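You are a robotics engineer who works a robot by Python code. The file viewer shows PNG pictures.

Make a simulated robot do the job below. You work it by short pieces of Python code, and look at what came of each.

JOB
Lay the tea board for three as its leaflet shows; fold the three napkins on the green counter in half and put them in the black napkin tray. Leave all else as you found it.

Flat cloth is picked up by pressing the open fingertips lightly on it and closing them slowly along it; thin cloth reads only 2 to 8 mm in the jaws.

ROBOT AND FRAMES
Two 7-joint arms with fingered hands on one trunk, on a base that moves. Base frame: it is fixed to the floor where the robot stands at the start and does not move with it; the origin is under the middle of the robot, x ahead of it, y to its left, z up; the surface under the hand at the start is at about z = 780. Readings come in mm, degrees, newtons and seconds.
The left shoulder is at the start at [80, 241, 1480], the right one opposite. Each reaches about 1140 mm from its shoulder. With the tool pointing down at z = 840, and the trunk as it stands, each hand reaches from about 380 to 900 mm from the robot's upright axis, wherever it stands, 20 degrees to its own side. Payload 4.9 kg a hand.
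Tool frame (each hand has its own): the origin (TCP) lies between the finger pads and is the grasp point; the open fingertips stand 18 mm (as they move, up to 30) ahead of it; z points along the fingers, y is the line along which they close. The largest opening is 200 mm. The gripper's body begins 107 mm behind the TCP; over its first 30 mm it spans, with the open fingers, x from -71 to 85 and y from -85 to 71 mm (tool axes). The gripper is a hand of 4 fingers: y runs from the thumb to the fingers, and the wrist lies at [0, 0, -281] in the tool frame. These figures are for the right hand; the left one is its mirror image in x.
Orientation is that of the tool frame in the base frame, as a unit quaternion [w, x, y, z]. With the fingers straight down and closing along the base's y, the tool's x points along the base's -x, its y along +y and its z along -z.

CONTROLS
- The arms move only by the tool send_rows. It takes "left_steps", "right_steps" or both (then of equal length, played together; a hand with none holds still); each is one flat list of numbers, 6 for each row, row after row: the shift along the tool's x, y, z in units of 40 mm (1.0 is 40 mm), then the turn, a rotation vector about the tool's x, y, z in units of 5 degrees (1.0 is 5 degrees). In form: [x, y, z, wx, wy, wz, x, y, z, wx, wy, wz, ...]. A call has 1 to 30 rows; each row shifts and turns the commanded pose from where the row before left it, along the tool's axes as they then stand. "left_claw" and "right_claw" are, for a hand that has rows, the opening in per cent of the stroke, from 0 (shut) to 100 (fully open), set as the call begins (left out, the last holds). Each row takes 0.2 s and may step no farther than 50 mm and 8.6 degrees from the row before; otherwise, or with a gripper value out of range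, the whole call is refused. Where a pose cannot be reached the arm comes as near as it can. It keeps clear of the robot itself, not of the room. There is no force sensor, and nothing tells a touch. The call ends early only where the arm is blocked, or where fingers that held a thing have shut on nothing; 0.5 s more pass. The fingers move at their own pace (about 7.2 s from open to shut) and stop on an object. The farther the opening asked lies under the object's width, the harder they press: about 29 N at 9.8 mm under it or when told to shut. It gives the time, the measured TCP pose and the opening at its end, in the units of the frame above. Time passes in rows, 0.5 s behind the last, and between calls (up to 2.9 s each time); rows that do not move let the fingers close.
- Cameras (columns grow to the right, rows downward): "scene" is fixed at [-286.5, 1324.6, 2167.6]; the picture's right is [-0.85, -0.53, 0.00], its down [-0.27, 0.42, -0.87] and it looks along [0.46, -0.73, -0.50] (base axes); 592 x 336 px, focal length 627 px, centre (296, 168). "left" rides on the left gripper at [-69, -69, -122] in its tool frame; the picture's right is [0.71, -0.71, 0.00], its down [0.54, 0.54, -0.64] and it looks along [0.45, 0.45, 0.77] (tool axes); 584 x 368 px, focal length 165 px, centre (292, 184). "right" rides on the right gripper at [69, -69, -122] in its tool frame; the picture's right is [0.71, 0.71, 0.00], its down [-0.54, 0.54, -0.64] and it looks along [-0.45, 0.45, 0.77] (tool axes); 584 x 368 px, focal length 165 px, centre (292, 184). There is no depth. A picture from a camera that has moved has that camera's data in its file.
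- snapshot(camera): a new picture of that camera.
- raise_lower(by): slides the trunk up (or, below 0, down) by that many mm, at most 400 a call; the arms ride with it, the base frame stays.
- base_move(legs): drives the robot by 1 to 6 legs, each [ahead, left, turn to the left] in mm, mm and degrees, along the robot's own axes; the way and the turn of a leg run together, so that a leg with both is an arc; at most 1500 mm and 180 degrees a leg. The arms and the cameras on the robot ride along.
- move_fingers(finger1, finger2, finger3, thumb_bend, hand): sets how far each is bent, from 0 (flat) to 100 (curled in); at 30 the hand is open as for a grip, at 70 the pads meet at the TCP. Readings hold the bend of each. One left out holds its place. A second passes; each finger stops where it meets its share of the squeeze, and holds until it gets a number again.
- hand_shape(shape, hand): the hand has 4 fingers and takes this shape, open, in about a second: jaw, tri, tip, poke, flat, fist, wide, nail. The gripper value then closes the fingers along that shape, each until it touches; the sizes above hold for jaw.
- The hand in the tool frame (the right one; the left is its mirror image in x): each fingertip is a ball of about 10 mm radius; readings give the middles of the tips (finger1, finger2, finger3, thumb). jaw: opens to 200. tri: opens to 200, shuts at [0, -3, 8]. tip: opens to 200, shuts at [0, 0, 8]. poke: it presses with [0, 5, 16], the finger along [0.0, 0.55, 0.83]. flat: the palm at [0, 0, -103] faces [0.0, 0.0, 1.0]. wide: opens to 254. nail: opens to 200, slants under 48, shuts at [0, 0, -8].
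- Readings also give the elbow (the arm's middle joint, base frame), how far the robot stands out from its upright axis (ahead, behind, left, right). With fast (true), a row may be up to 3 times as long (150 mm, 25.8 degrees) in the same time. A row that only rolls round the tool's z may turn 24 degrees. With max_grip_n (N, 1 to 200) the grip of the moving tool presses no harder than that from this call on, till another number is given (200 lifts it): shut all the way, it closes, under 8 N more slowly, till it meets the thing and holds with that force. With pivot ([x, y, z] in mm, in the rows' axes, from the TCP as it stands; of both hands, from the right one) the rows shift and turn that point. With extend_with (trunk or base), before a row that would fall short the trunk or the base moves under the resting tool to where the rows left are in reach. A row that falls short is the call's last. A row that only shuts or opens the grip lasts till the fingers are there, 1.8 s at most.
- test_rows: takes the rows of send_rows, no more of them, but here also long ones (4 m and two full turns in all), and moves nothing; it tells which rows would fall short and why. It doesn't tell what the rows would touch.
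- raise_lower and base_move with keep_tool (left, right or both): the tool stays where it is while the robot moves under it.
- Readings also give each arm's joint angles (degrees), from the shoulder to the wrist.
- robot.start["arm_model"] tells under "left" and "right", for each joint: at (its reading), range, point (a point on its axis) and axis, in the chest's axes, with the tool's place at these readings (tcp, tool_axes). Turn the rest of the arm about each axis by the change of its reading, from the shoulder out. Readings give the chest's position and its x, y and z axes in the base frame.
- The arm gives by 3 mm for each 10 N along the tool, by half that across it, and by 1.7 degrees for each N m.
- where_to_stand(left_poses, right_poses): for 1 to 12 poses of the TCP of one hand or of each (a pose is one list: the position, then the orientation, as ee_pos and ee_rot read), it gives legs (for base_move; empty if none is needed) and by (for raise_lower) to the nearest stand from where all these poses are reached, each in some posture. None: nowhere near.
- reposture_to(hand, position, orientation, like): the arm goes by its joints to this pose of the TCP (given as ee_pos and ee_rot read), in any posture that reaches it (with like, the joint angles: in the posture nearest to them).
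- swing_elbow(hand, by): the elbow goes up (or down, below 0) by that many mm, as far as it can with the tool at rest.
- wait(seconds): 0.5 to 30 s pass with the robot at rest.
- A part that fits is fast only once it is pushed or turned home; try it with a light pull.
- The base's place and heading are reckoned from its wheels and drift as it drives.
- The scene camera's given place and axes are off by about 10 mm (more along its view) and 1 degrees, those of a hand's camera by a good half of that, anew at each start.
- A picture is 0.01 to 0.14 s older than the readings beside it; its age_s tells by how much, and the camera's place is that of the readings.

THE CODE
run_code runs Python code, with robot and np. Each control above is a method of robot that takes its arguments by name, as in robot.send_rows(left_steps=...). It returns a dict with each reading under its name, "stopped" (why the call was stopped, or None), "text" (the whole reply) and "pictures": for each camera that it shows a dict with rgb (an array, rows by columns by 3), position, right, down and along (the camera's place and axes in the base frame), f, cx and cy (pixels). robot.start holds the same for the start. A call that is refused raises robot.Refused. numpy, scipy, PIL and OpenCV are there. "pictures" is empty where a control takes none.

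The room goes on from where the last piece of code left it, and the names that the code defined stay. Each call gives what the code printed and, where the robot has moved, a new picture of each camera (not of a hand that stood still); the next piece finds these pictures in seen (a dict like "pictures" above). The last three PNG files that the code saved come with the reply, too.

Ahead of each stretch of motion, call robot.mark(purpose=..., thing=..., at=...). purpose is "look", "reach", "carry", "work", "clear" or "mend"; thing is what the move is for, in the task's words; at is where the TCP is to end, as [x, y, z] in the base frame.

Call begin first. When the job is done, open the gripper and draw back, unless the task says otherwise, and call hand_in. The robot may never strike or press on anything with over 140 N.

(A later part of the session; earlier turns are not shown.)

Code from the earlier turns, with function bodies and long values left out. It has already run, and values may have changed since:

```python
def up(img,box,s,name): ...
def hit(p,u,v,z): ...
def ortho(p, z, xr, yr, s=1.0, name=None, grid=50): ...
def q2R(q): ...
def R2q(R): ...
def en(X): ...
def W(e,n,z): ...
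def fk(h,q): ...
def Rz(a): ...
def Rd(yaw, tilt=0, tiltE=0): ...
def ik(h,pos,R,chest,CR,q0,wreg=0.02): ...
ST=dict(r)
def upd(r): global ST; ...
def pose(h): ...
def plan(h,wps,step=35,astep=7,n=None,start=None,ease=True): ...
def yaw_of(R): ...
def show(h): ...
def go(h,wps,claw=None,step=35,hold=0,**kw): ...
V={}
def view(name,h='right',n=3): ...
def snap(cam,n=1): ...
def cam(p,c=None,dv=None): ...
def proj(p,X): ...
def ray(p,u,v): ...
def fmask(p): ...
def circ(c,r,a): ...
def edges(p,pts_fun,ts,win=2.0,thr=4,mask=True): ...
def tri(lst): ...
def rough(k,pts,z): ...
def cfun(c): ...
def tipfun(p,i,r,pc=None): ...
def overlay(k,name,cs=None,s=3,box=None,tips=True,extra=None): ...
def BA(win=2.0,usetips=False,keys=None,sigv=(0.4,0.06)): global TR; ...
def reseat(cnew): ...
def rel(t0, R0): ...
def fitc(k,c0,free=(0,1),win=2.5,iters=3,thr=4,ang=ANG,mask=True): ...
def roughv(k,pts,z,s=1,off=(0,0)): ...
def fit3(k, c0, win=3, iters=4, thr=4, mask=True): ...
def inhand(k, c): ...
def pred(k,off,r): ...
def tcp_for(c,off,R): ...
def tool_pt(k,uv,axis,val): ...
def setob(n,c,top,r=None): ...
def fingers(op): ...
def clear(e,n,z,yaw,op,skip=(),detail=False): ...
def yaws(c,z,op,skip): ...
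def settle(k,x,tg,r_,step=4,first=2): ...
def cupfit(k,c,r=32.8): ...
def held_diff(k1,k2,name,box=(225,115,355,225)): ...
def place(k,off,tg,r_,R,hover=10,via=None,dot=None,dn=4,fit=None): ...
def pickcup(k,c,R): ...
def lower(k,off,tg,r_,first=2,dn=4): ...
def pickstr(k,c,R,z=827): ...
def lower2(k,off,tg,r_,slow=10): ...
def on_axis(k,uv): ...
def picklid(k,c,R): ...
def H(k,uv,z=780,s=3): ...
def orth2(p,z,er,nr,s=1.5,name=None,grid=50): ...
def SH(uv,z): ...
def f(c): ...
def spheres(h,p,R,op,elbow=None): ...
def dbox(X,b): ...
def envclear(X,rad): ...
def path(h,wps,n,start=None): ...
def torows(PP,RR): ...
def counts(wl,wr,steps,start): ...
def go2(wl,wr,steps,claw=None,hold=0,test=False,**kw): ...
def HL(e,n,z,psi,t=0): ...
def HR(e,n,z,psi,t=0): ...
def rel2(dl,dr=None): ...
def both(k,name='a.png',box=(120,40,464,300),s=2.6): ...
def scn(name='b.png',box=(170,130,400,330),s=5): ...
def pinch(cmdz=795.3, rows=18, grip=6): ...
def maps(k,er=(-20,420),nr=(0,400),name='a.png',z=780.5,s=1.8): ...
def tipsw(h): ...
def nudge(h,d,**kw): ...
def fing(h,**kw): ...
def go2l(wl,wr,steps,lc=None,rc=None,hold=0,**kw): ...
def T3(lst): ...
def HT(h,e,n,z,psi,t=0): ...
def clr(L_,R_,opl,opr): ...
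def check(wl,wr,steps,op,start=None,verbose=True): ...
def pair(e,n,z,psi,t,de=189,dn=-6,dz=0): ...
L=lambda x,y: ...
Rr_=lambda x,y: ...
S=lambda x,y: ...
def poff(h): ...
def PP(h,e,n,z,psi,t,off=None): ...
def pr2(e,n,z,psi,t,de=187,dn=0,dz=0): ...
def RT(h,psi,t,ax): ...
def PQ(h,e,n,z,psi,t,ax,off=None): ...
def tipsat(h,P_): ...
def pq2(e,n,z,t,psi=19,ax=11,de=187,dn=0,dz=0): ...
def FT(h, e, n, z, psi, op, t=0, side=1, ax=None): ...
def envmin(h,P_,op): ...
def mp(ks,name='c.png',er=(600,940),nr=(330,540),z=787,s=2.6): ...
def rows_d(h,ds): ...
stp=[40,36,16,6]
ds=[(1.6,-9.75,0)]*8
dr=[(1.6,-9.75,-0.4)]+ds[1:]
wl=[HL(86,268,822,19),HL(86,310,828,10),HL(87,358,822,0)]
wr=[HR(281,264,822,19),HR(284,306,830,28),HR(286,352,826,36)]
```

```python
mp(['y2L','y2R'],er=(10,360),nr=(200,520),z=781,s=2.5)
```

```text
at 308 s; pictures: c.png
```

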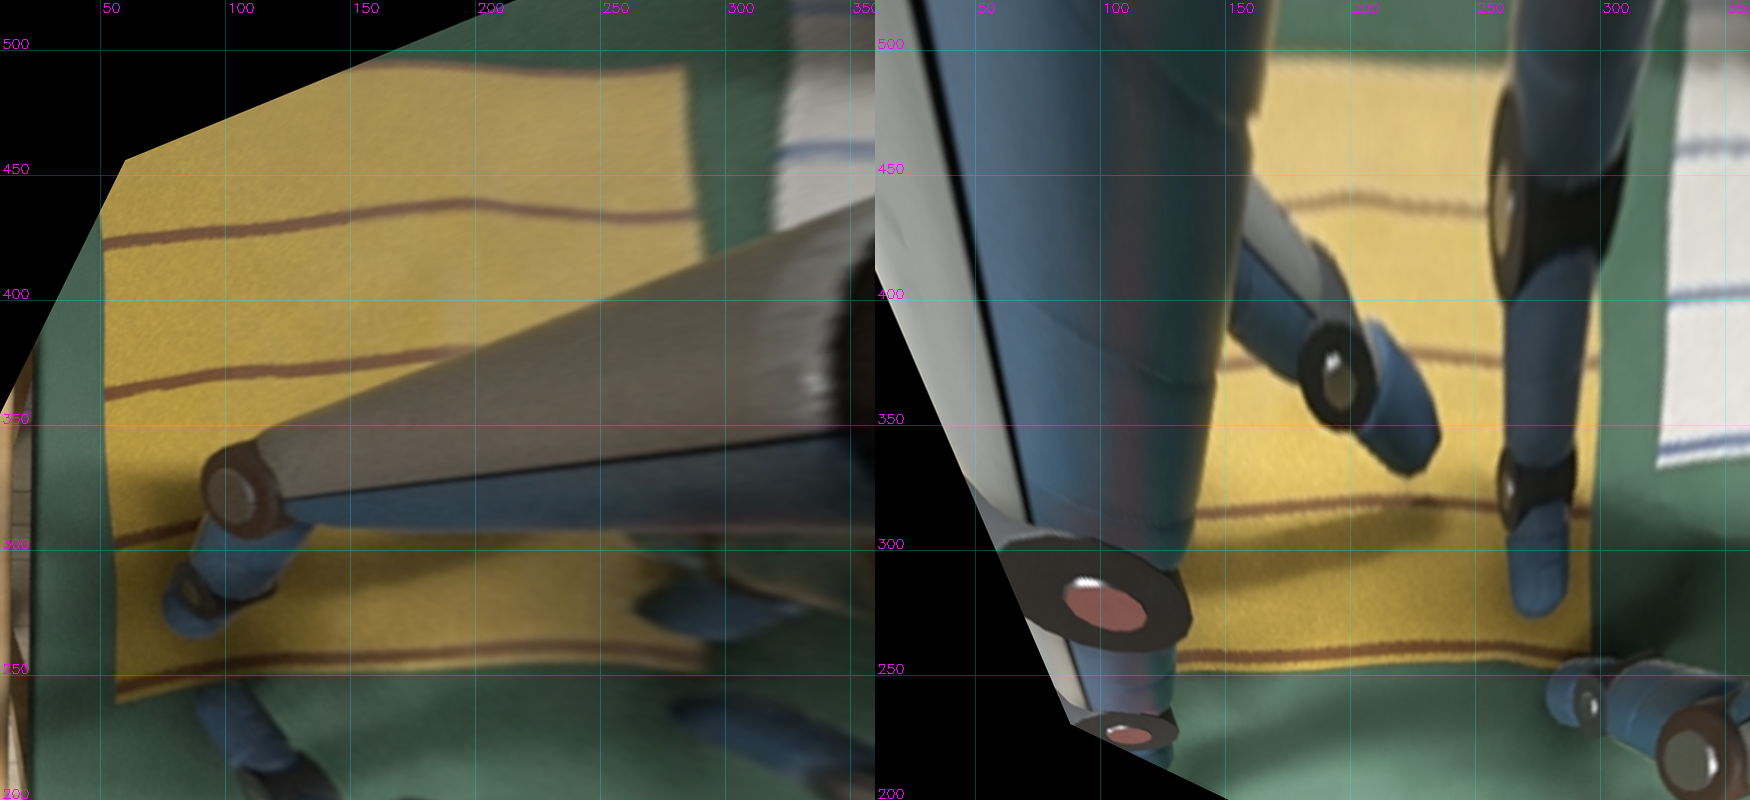

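```python
check([HL(87,254,799,19)],[HR(281,240,799,19)],[6],(20,20))
ds=[(0,0,0)]+[(0,-2,0)]*3; dr=[(0,0,-1.0)]+[(0.3,-6,0)]*3
r=upd(robot.send_rows(left_steps=rows_d('left',ds),right_steps=rows_d('right',dr))); show('left'); show('right')
view('y3L','left'); view('y3R'); mp(['y3L','y3R'],er=(10,360),nr=(200,520),z=781,s=2.5)
```

```text
rows [3] {('left', 'sock'): (9.5, 3), ('right', 'board'): (10.4, 3)} hands [17, 18, 19, 20] {'left': [70.0, 56.0, -99.0, 107.0, 54.0, -92.0, -122.0], 'right': [5.0, 78.0, -111.0, 88.0, 78.0, -68.0, 69.0]}
left t 309.0 enz [ 87.  255.1 800.2] yaw 109.4 zaxis [-0.001, 0.003, -1.0] open 21.1 q [70.5, 55.7, -99.3, 107.0, 54.4, -91.9, -122.2] stopped None
right t 309.0 enz [280.8 240.6 799.8] yaw -70.9 zaxis [-0.004, 0.006, -1.0] open 20.3 q [4.2, 77.8, -111.2, 87.9, 76.9, -68.6, 69.7] stopped None
at 309 s; pictures: scene, right, left, c.png
```

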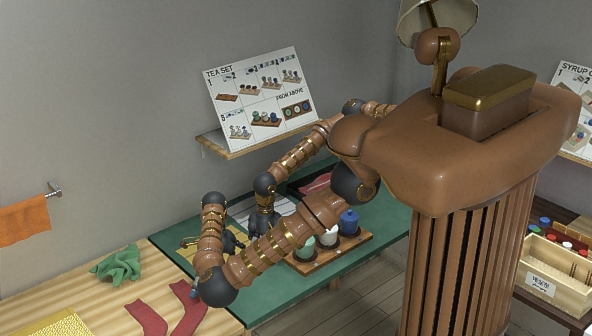

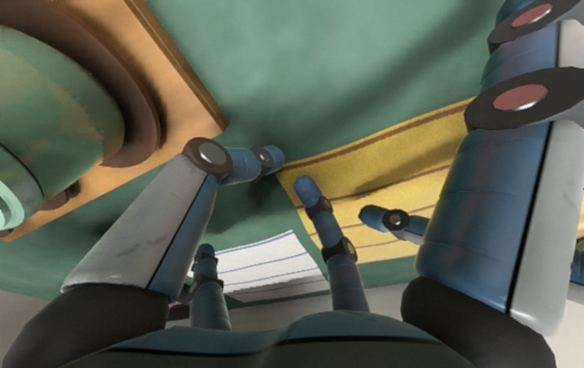

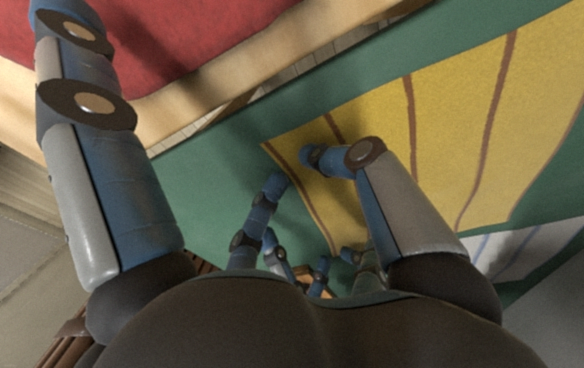

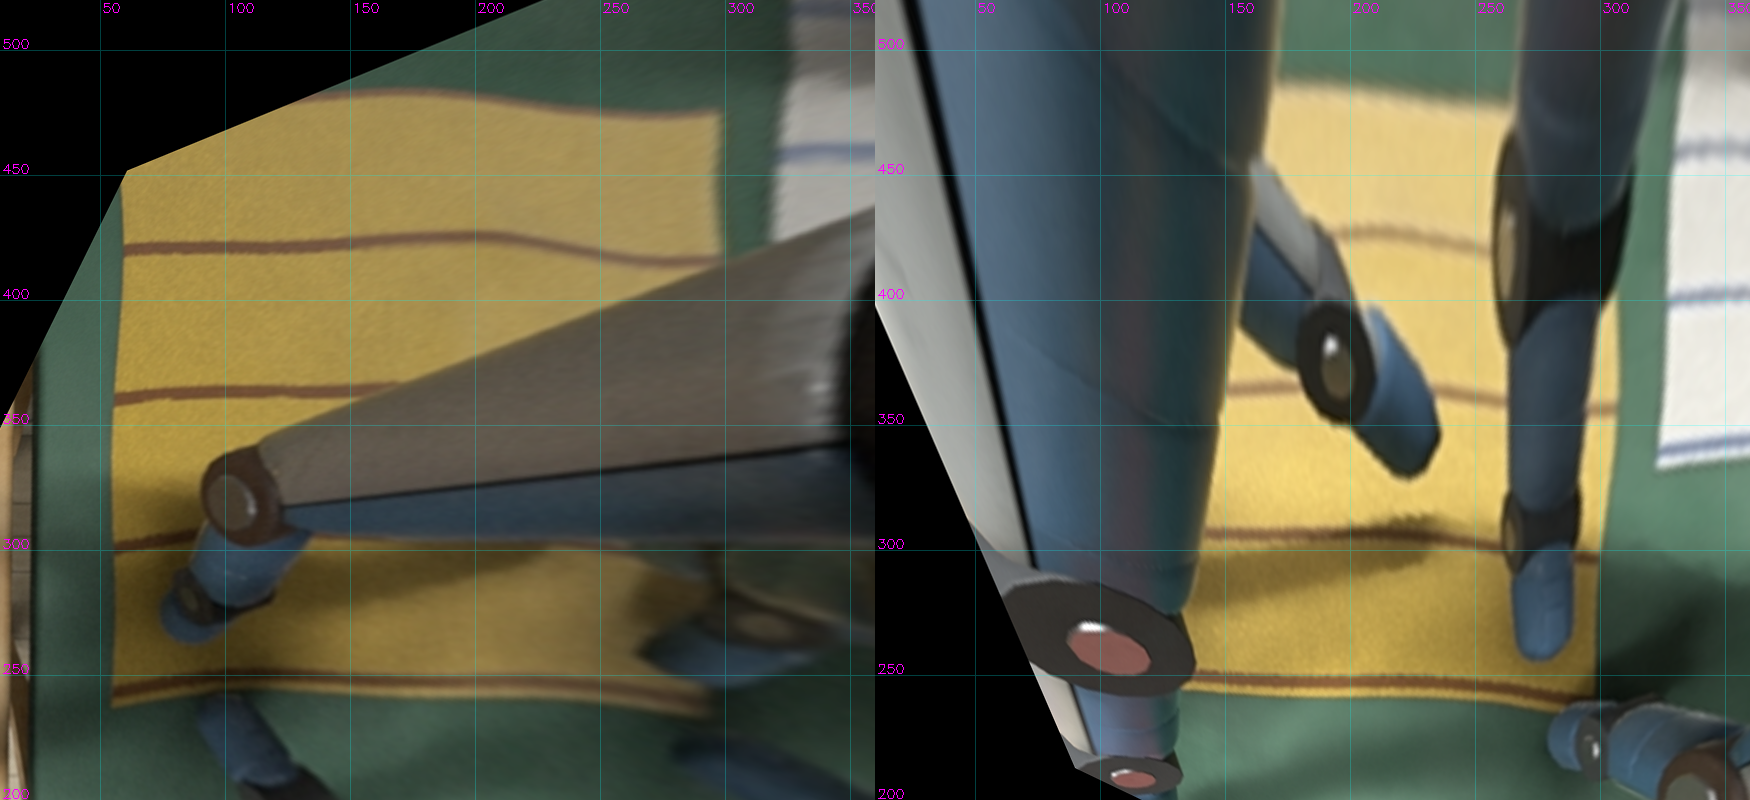

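```python
robot.mark(purpose='reach',thing='yellow napkin',at=[float(x) for x in W(83,361.5,799)])
wl=[HL(86,260,822,19),HL(84,312,828,9),HL(83,358,820,-1),HL(83,361.5,806,-2)]; wr=[HR(280,248,822,19),HR(280,300,830,27),HR(280,348,828,34),HR(280,350,828,34)]
stp=[12,14,14,7]
check(wl,wr,stp,(76,76))
go2(wl,wr,stp,claw=38)
print(tipsw('left')[1::2],ST['left_fingertips'][1::2])
view('y4L','left'); view('y4R'); mp(['y4L','y4R'],er=(10,360),nr=(200,520),z=781,s=2.5)
```

```text
rows [2, 4, 4, 3] {('left', 'sock'): (10.7, 0), ('right', 'board'): (-5.8, 0), ('right', 'stack'): (14.6, 0), ('right', 'shelf'): (22.0, 13)} hands [11, 11, 11, 9, 8, 8, 8, 11, 14, 17, 21, 21, 21, 21] {'left': [56.0, 62.0, -93.0, 88.0, 61.0, -86.0, -148.0], 'right': [1.0, 79.0, -107.0, 70.0, 85.0, -70.0, 37.0]}
left t 312.8 enz [ 84.9 360.9 803. ] yaw 88.0 zaxis [0.004, -0.005, -1.0] open 76.8 q [56.3, 61.3, -93.3, 88.8, 61.4, -86.5, -148.0] stopped None
right t 312.8 enz [279.8 348.7 826. ] yaw -56.2 zaxis [-0.0, -0.006, -1.0] open 76.4 q [0.9, 79.3, -107.5, 70.1, 85.6, -69.9, 38.1] stopped None
[[ 83.5 312.6 795.5]
 [ 86.5 407.6 795.1]] [[0.2, 48.3, 7.7], [-0.1, -46.8, 7.7]]
at 313 s; pictures: scene, right, left, c.png
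```

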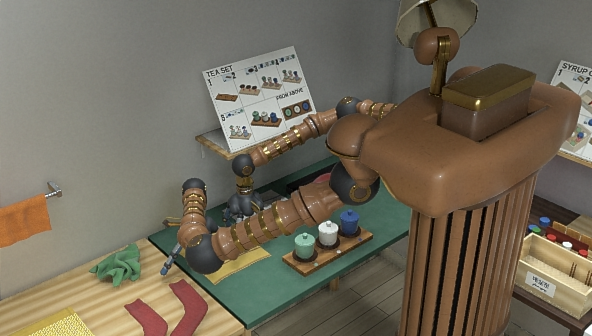

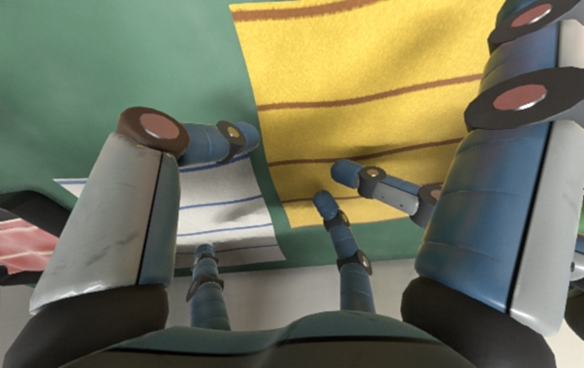

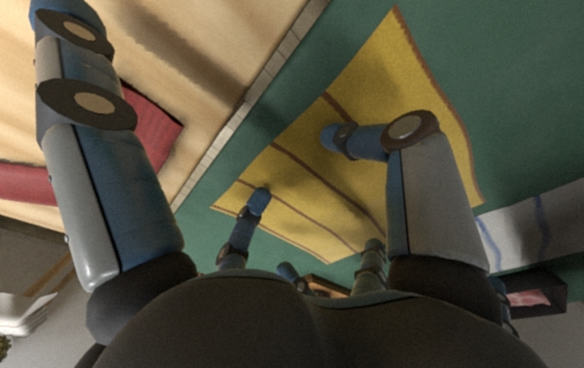

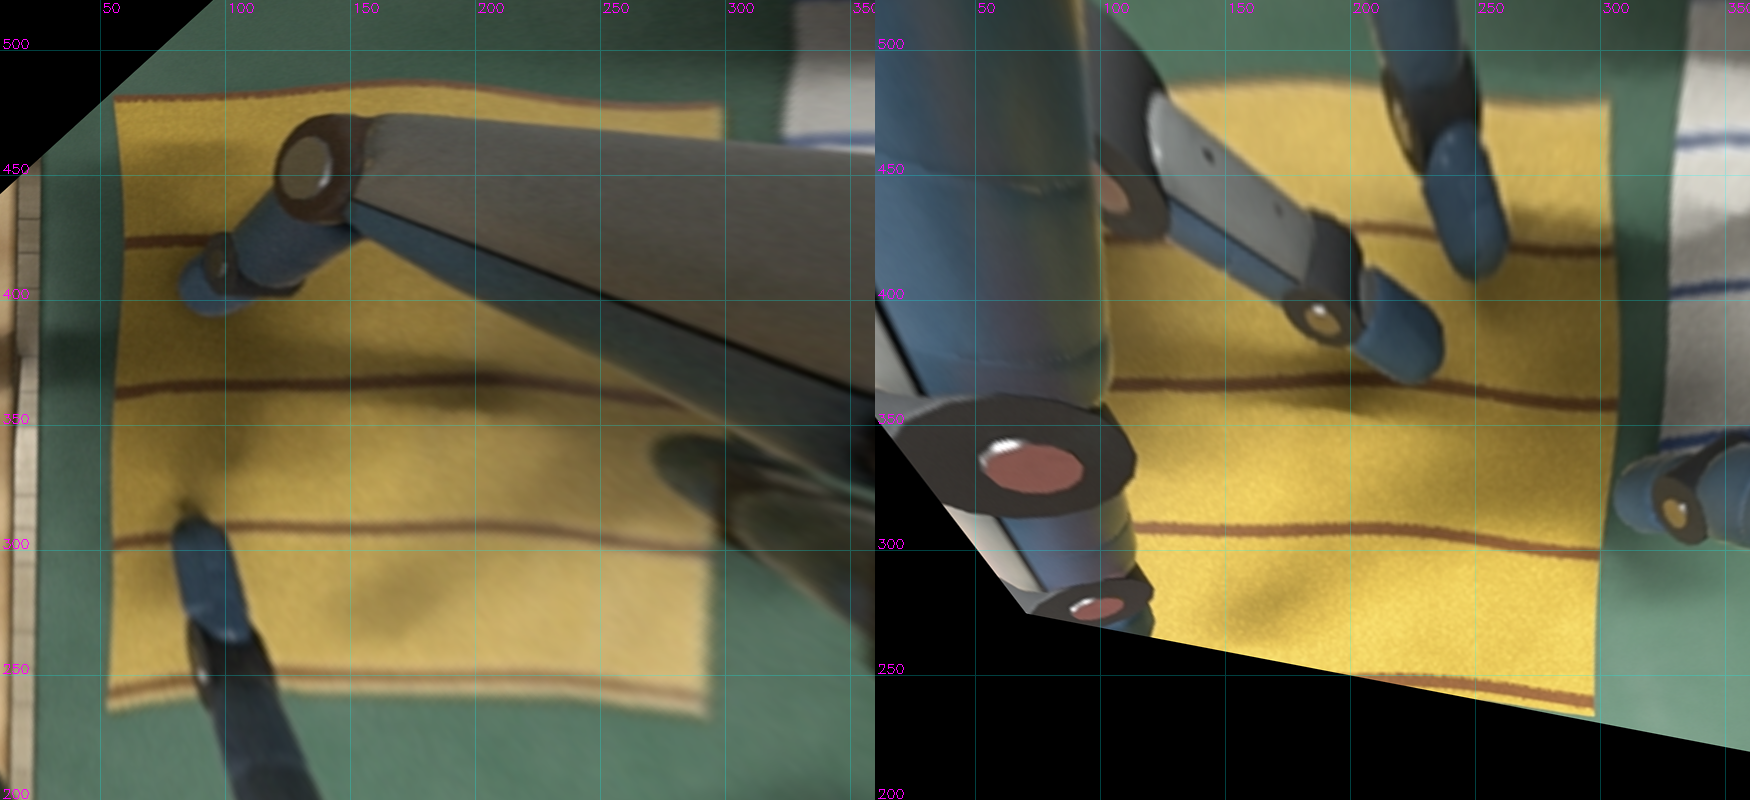

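```python
def tiny(n): 
    return [x for i in range(n) for x in (0.0004*(-1)**i,0,0,0,0,0)]
def pinch(h,d,force=7.8,n0=12):
    r=upd(robot.send_rows(**{h+'_steps':rows_d(h,[d])},max_grip_n=force)); show(h); print(tipsw(h)[1::2])
    r=upd(robot.send_rows(**{h+'_steps':tiny(n0),h+'_claw':0},max_grip_n=force))
    for i in range(8):
        t=np.array(ST[h+'_fingertips']); print(ST['t'],ST[h+'_opening'],ST[h+'_ee_pos'][2],t[1],t[3],t[0],ST['stopped'])
        if abs(t[1,1]-t[3,1])<22.5: break
        r=upd(robot.send_rows(**{h+'_steps':tiny(1)}))
pinch('left',(-0.5,1.5,-4.7))
t=np.array(ST['left_fingertips'])
if abs(t[1,1]-t[3,1])<22.5: fing('left',finger1=0,finger3=0,finger2=76,thumb_bend=76)
view('y5L','left'); view('y5R'); mp(['y5L','y5R'],er=(10,360),nr=(200,520),z=781,s=2.5); up(V['y5L']['rgb'],(190,60,430,280),4,'a.png')
```

```text
left t 313.5 enz [ 85.1 361.9 799.2] yaw 88.0 zaxis [0.003, -0.002, -1.0] open 77.2 q [56.2, 61.1, -93.4, 88.4, 61.2, -86.1, -148.2] stopped None
[[ 83.6 313.6 791.6]
 [ 86.6 408.6 791.4]]
319.1 14.0 798.5 [ 0.4 24.   5.2] [0.3 5.3 5.6] [-116.2    0.5    6.2] None
left [[0.6, 20.2, 4.5], [-0.2, -1.5, 5.4]] [16.0, 67.0, 19.0, 70.0] z 799.1 None
at 321 s; pictures: scene, left, c.png, a.png
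```

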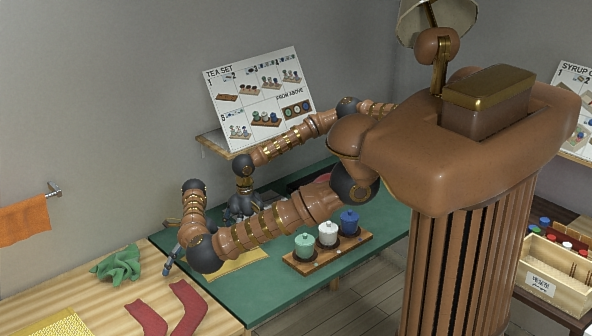

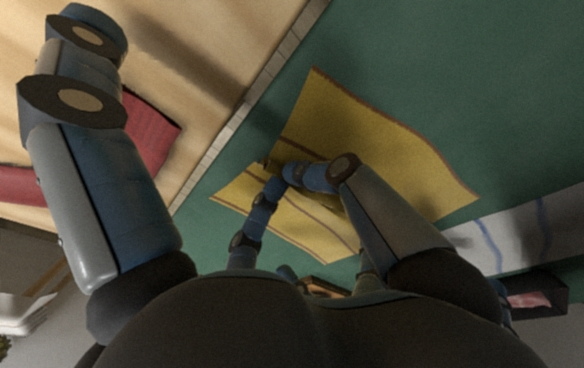

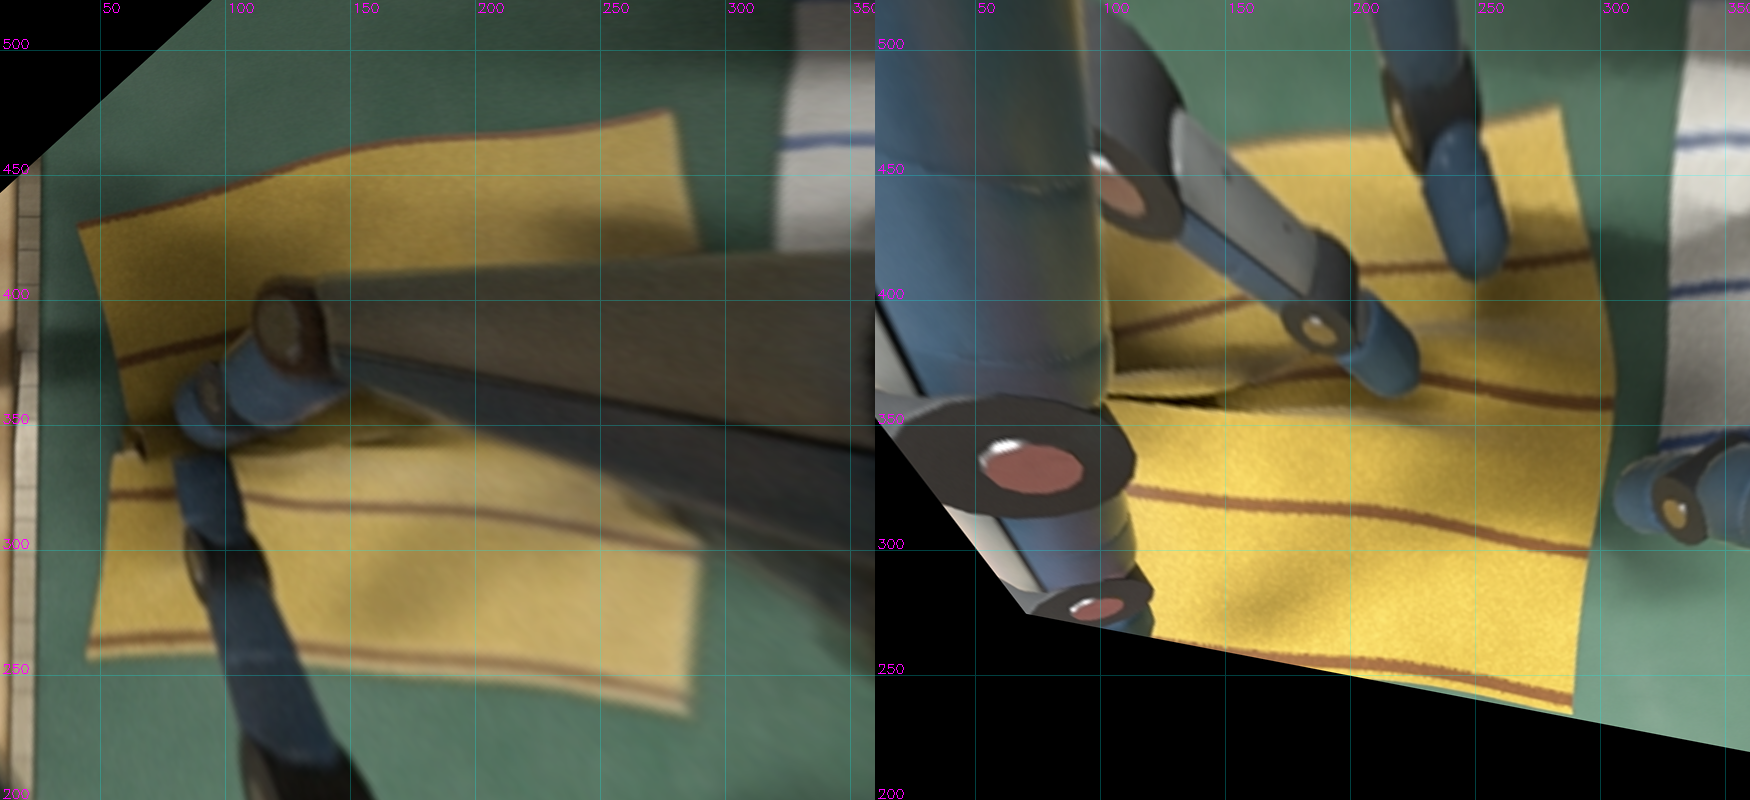

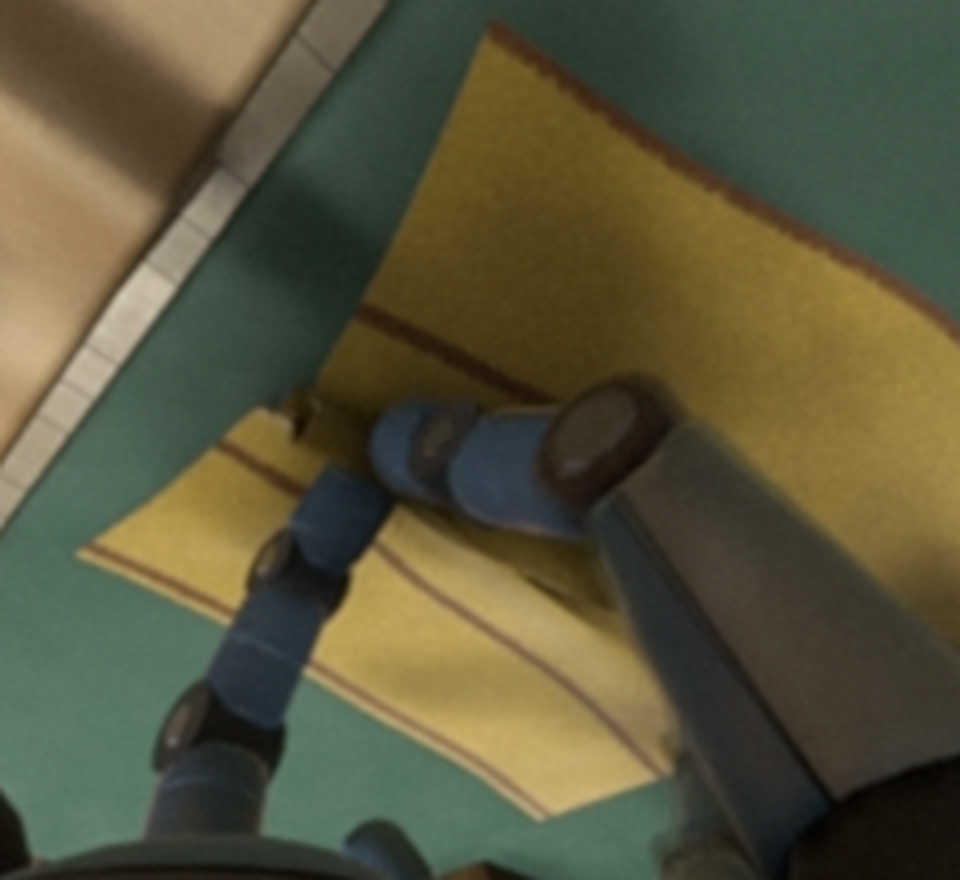

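```python
view('y5L','left',8); view('y5R','right',8); print(ST['t'],ST['left_fingertips'],ST['left_bend'],tipsw('left'))
up(V['y5L']['rgb'],(235,135,355,225),9,'a.png'); up(V['y5R']['rgb'],(330,100,500,220),7,'b.png'); p=snap('scene',8); up(p['rgb'],(160,205,280,295),9,'c.png')
```

```text
320.4 [[-130.3, -0.6, -1.9], [0.6, 20.2, 4.5], [125.9, 0.0, 0.2], [-0.2, -1.5, 5.4]] [16.0, 67.0, 19.0, 70.0] [[-45.4 367.1 800.7]
 [ 84.7 341.8 794.7]
 [210.6 357.7 799.2]
 [ 84.7 363.5 793.7]]
at 321 s; pictures: a.png, b.png, c.png
```

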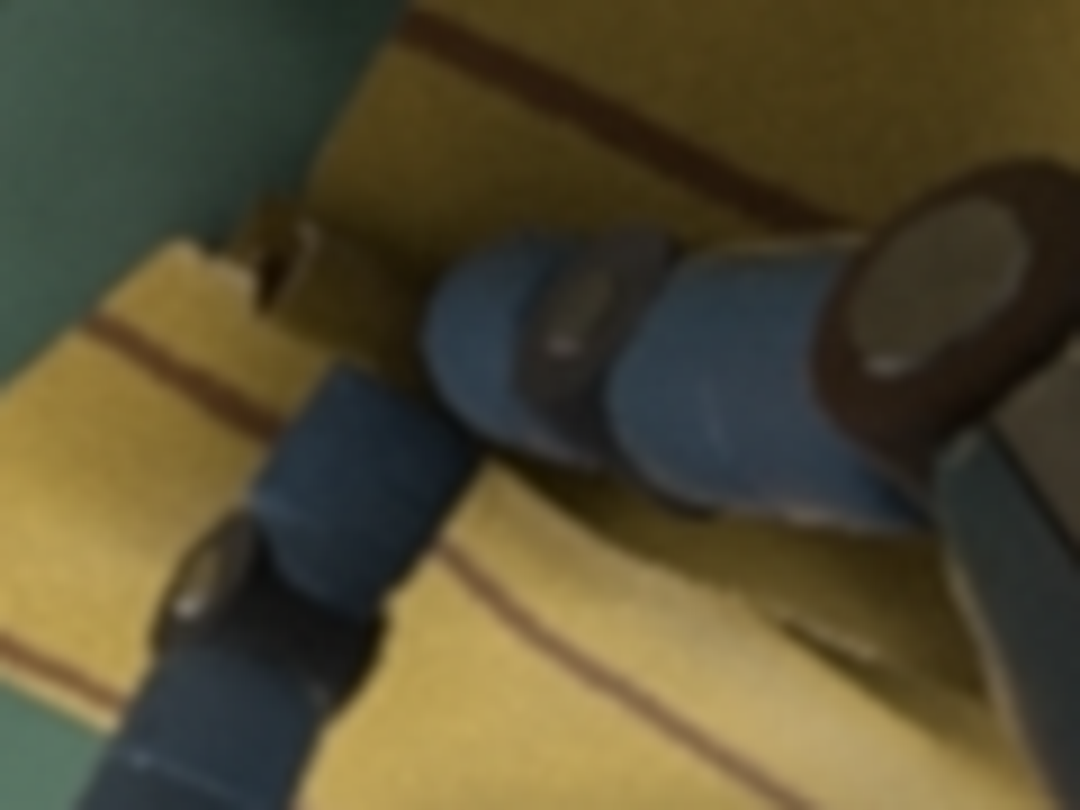

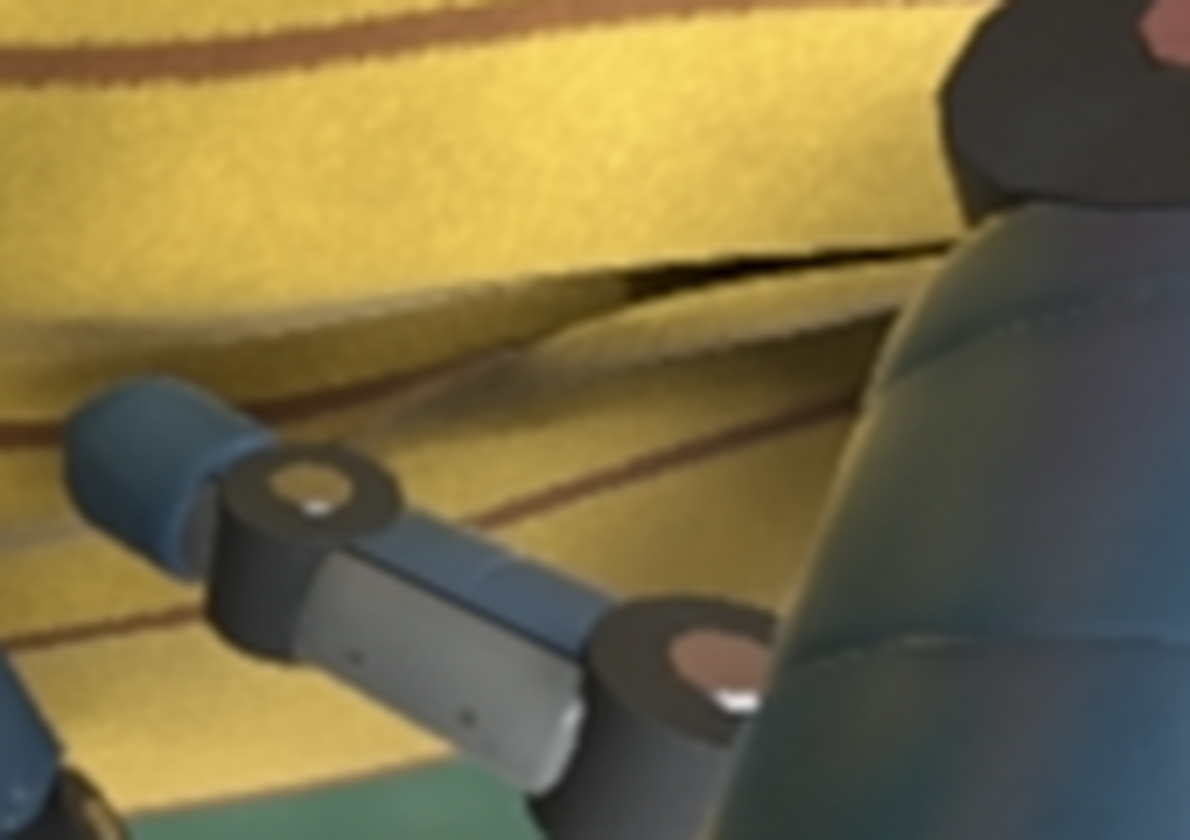

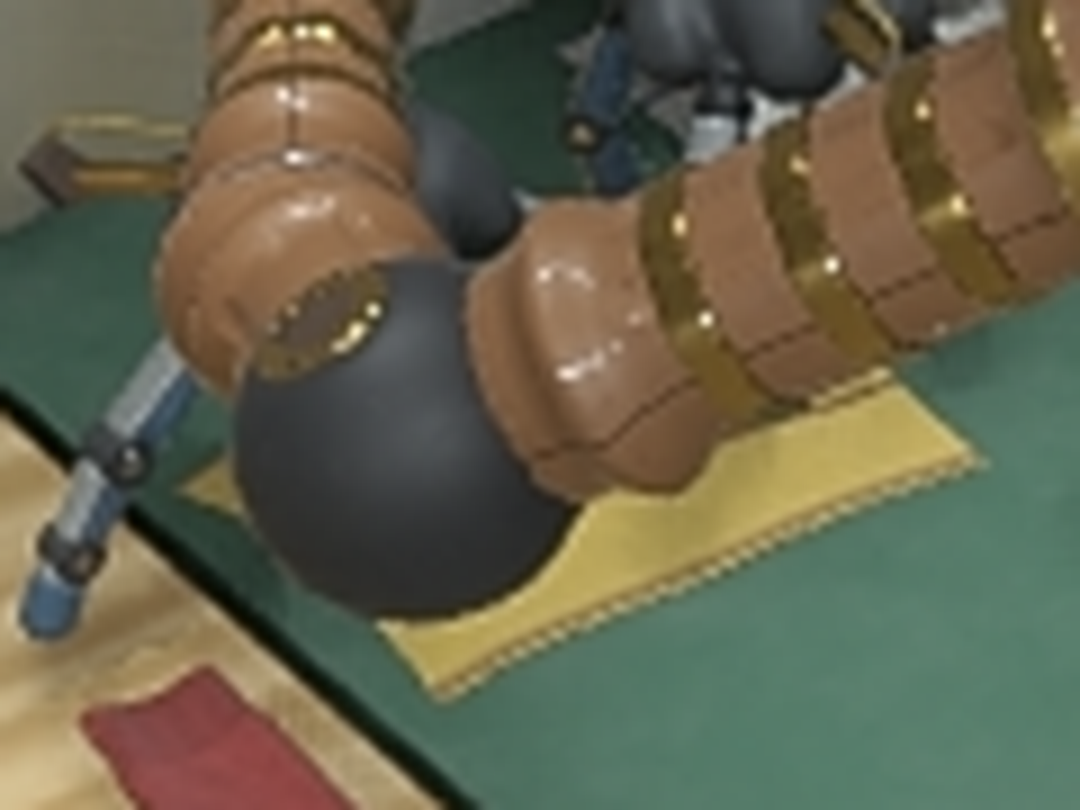

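```python
wl=[HL(85,362,818,-2),HL(84,364,824,17),HL(83,364,826,34)]; wr=[HR(280,350,828,33),HR(281,355,832,17),HR(279,358,818,-2)]
stp=[6,10,10]
check(wl,wr,stp,(0,76))
go2l(wl,wr,stp)
print(ST['left_fingertips'],tipsw('right'))
view('y6L','left'); view('y6R'); mp(['y6L','y6R'],er=(10,360),nr=(200,520),z=781,s=2.5); up(V['y6L']['rgb'],(190,60,430,280),4,'a.png')
```

```text
rows [4, 3, 3] {('right', 'shelf'): (14.0, 10)} hands [18, 18, 19, 20, 21, 15, 13, 18, 15, 14, 19] {'left': [56.0, 58.0, -87.0, 90.0, 58.0, -92.0, -114.0], 'right': [0.0, 78.0, -107.0, 67.0, 85.0, -70.0, 72.0]}
left t 323.9 enz [ 82.8 364.5 825.9] yaw 123.8 zaxis [0.003, 0.001, -1.0] open 125.2 q [56.5, 58.4, -87.5, 90.3, 58.2, -91.9, -114.0] stopped None
right t 323.9 enz [279.6 359.3 817.4] yaw -92.0 zaxis [0.003, -0.002, -1.0] open 76.4 q [0.2, 77.7, -106.0, 67.2, 84.1, -70.6, 72.0] stopped None
[[-138.5, 0.0, -10.0], [0.4, 18.7, 7.8], [139.5, 0.8, -10.1], [-0.3, 0.5, 1.1]] [[133.2 363.9 829.3]
 [281.2 407.1 810. ]
 [425.  354.1 830.7]
 [277.5 311.8 809.1]]
at 326 s; pictures: scene, right, left, c.png, a.png
```

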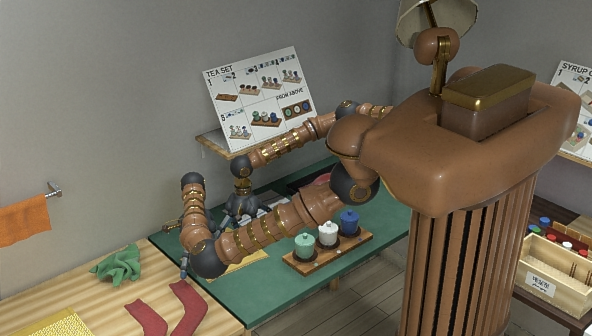

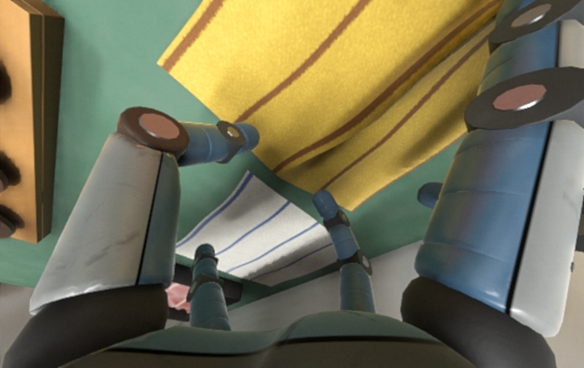

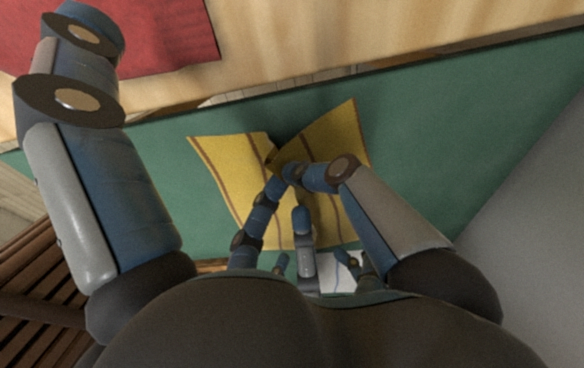

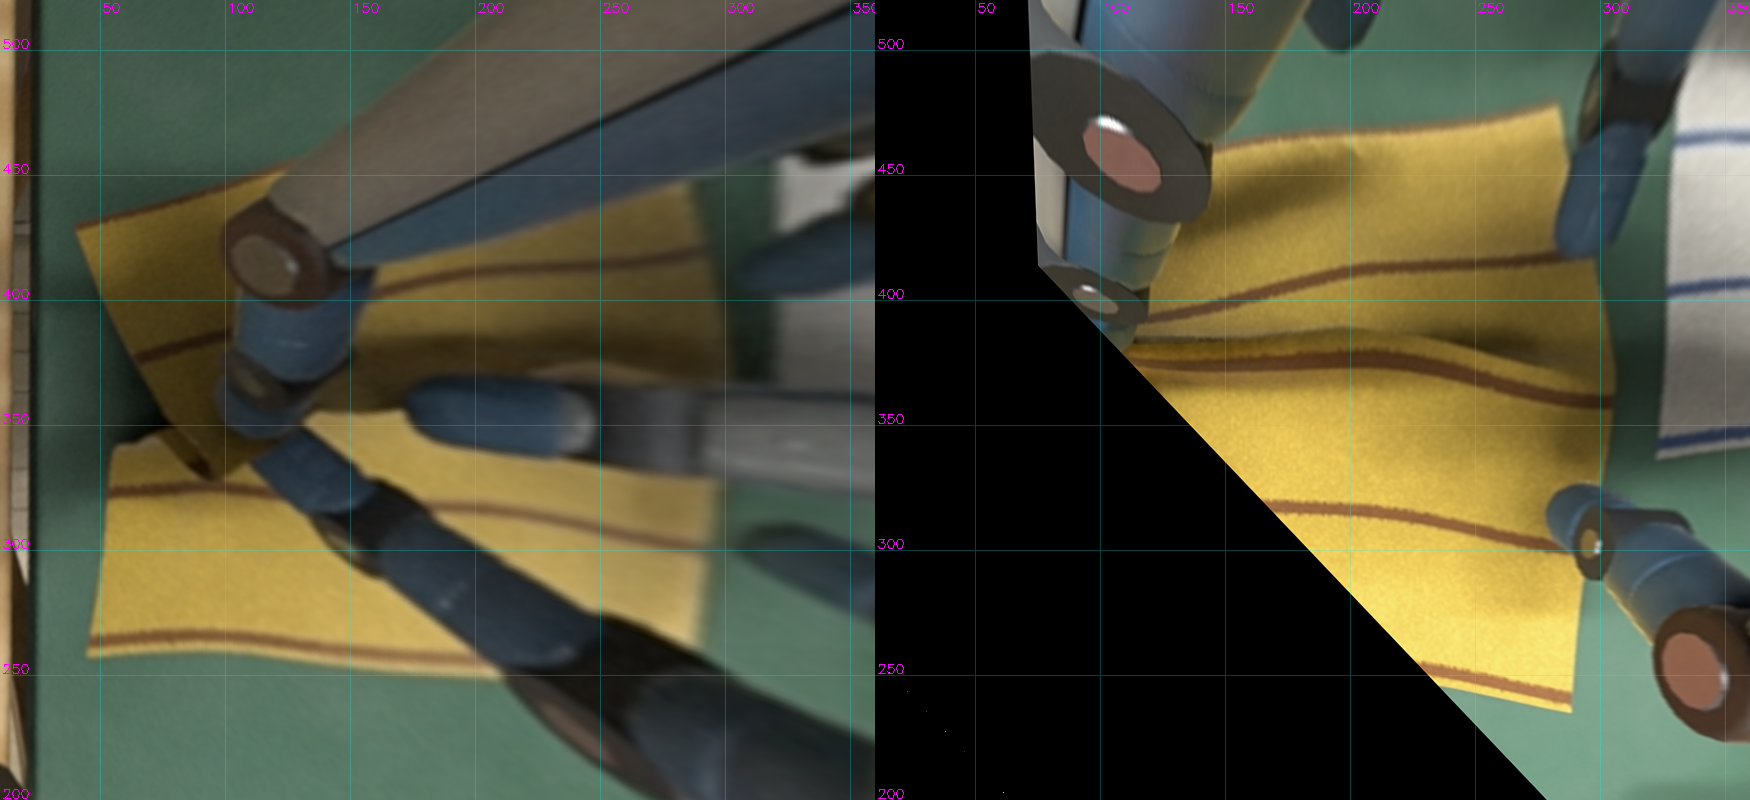

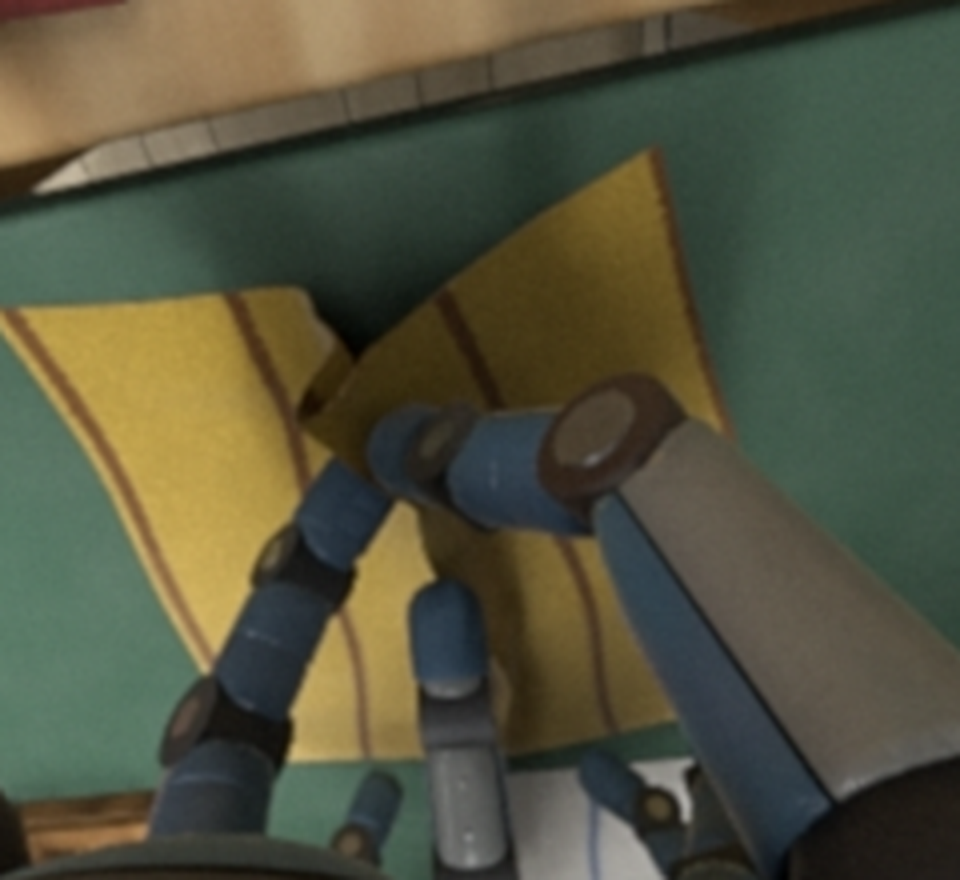

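```python
wl=[HL(84,365,814,36)]; wr=[HR(273,356.5,798.4,-1)]
check(wl,wr,[6],(0,76))
rl=torows(*path('left',wl,[4])); rr=torows(*path('right',wr,[4]))
r=upd(robot.send_rows(left_steps=rl,right_steps=rr)); show('left'); show('right'); print(tipsw('right'))
view('y7R'); view('y7L','left'); mp(['y7L','y7R'],er=(10,360),nr=(200,520),z=781,s=2.5)
```

```text
rows [4] {('right', 'shelf'): (12.1, 0), ('left', 'sock'): (24.5, 4)} hands [20, 18, 15, 13, 11] {'left': [55.0, 58.0, -88.0, 89.0, 57.0, -91.0, -112.0], 'right': [-1.0, 76.0, -106.0, 65.0, 84.0, -69.0, 70.0]}
left t 326.7 enz [ 84.9 364.5 813.8] yaw 126.0 zaxis [0.003, 0.001, -1.0] open 125.2 q [56.2, 57.3, -87.8, 89.3, 57.1, -91.2, -112.2] stopped None
right t 326.7 enz [273.1 356.3 799.6] yaw -90.6 zaxis [-0.003, -0.0, -1.0] open 76.8 q [-1.1, 76.5, -106.9, 65.3, 84.1, -68.9, 70.6] stopped None
[[126.6 357.5 812.4]
 [273.5 404.2 792.3]
 [418.6 354.4 812. ]
 [272.  308.8 791.2]]
at 327 s; pictures: scene, right, left, c.png
```

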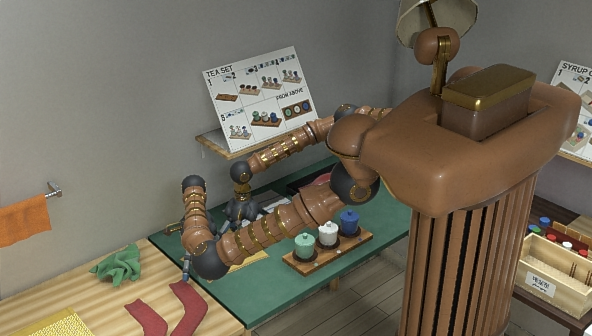

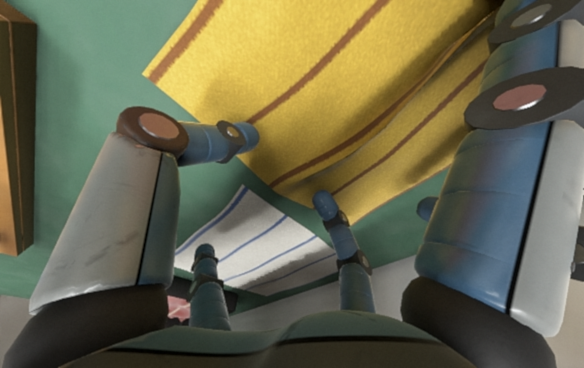

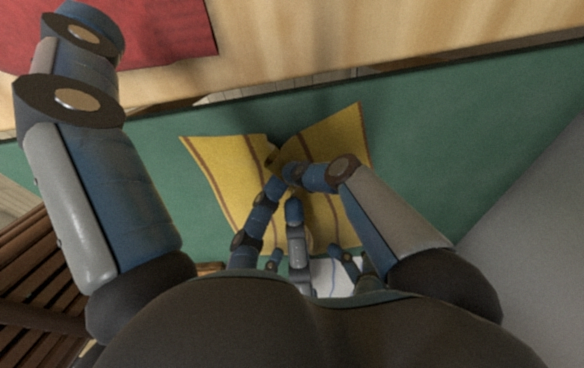

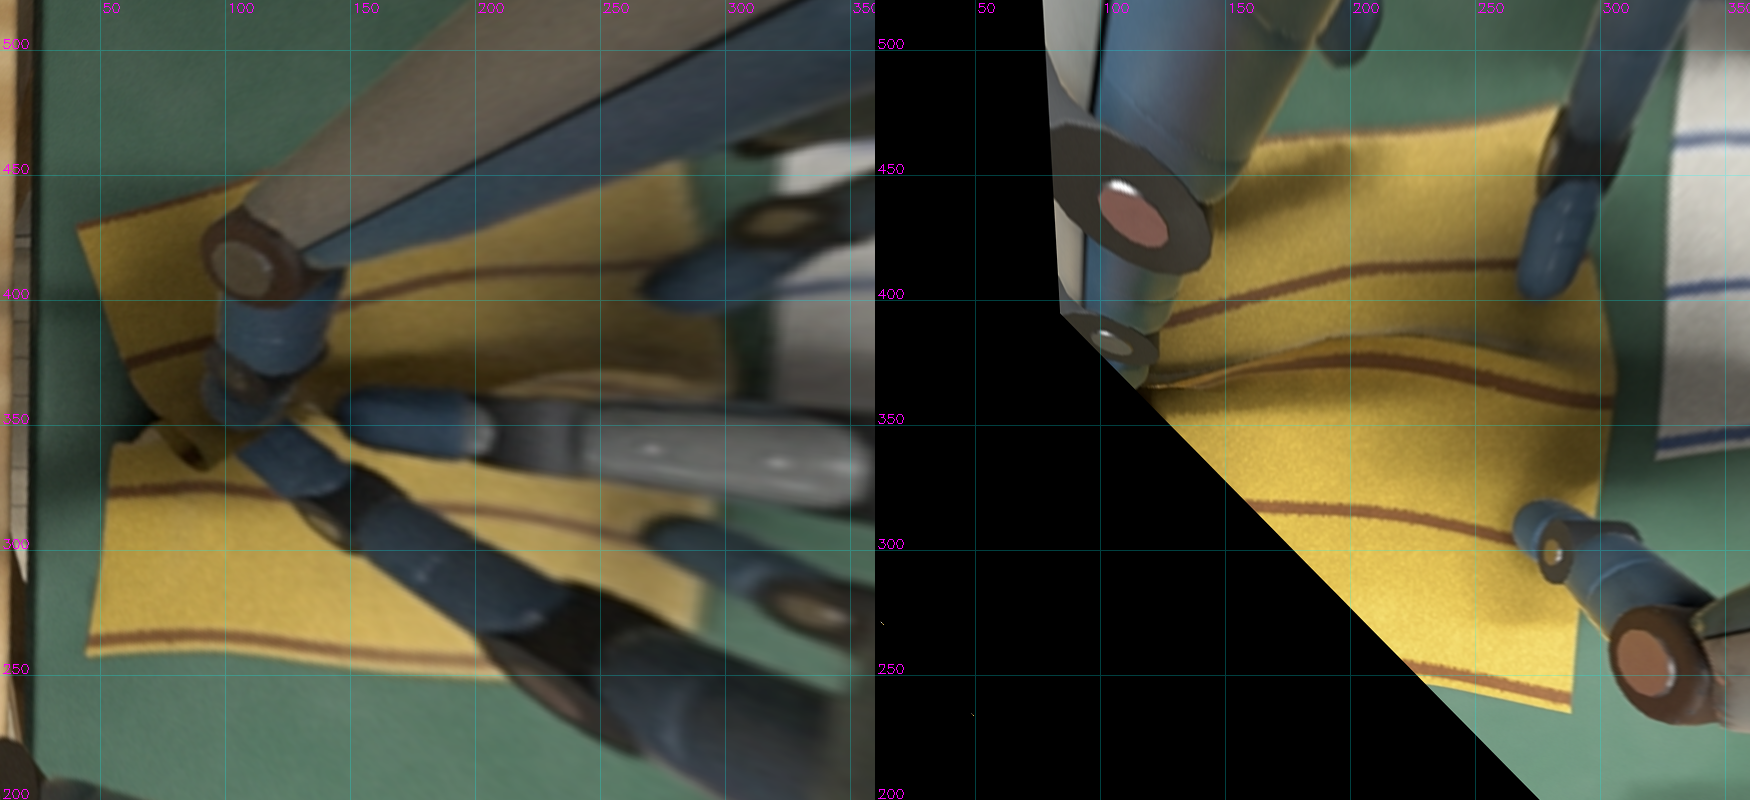

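```python
fing('right',finger1=0,finger3=0,finger2=77,thumb_bend=77)
for i in range(4):
    t=np.array(ST['right_fingertips']); print(ST['t'],t[1],t[3],ST['right_ee_pos'][2])
    if abs(t[1,1]-t[3,1])<22: break
    upd(robot.wait(seconds=1.2))
view('y8R'); view('y8L','left'); mp(['y8L','y8R'],er=(10,360),nr=(200,520),z=781,s=2.5); up(V['y8R']['rgb'],(190,60,430,280),4,'a.png'); print(tipsw('right'))
```

```text
right [[0.4, 35.4, 10.7], [-1.0, -42.3, 14.5]] [0.0, 59.0, 0.0, 62.0] z 804.2 None
327.9 [ 0.4 35.4 10.7] [ -1.  -42.3  14.5] 804.2
329.4 [0.5 9.1 3. ] [  0.  -40.7  16. ] 805.5
330.9 [ 0.2 -4.4 -3.5] [  0.  -40.7  16. ] 805.5
332.1 [ 0.2 -4.4 -3.5] [  0.  -40.7  16. ] 805.5
[[123.7 353.8 821. ]
 [272.4 348.1 809.1]
 [421.5 352.7 822.5]
 [272.3 311.2 790.7]]
at 333 s; pictures: scene, right, c.png, a.png
```

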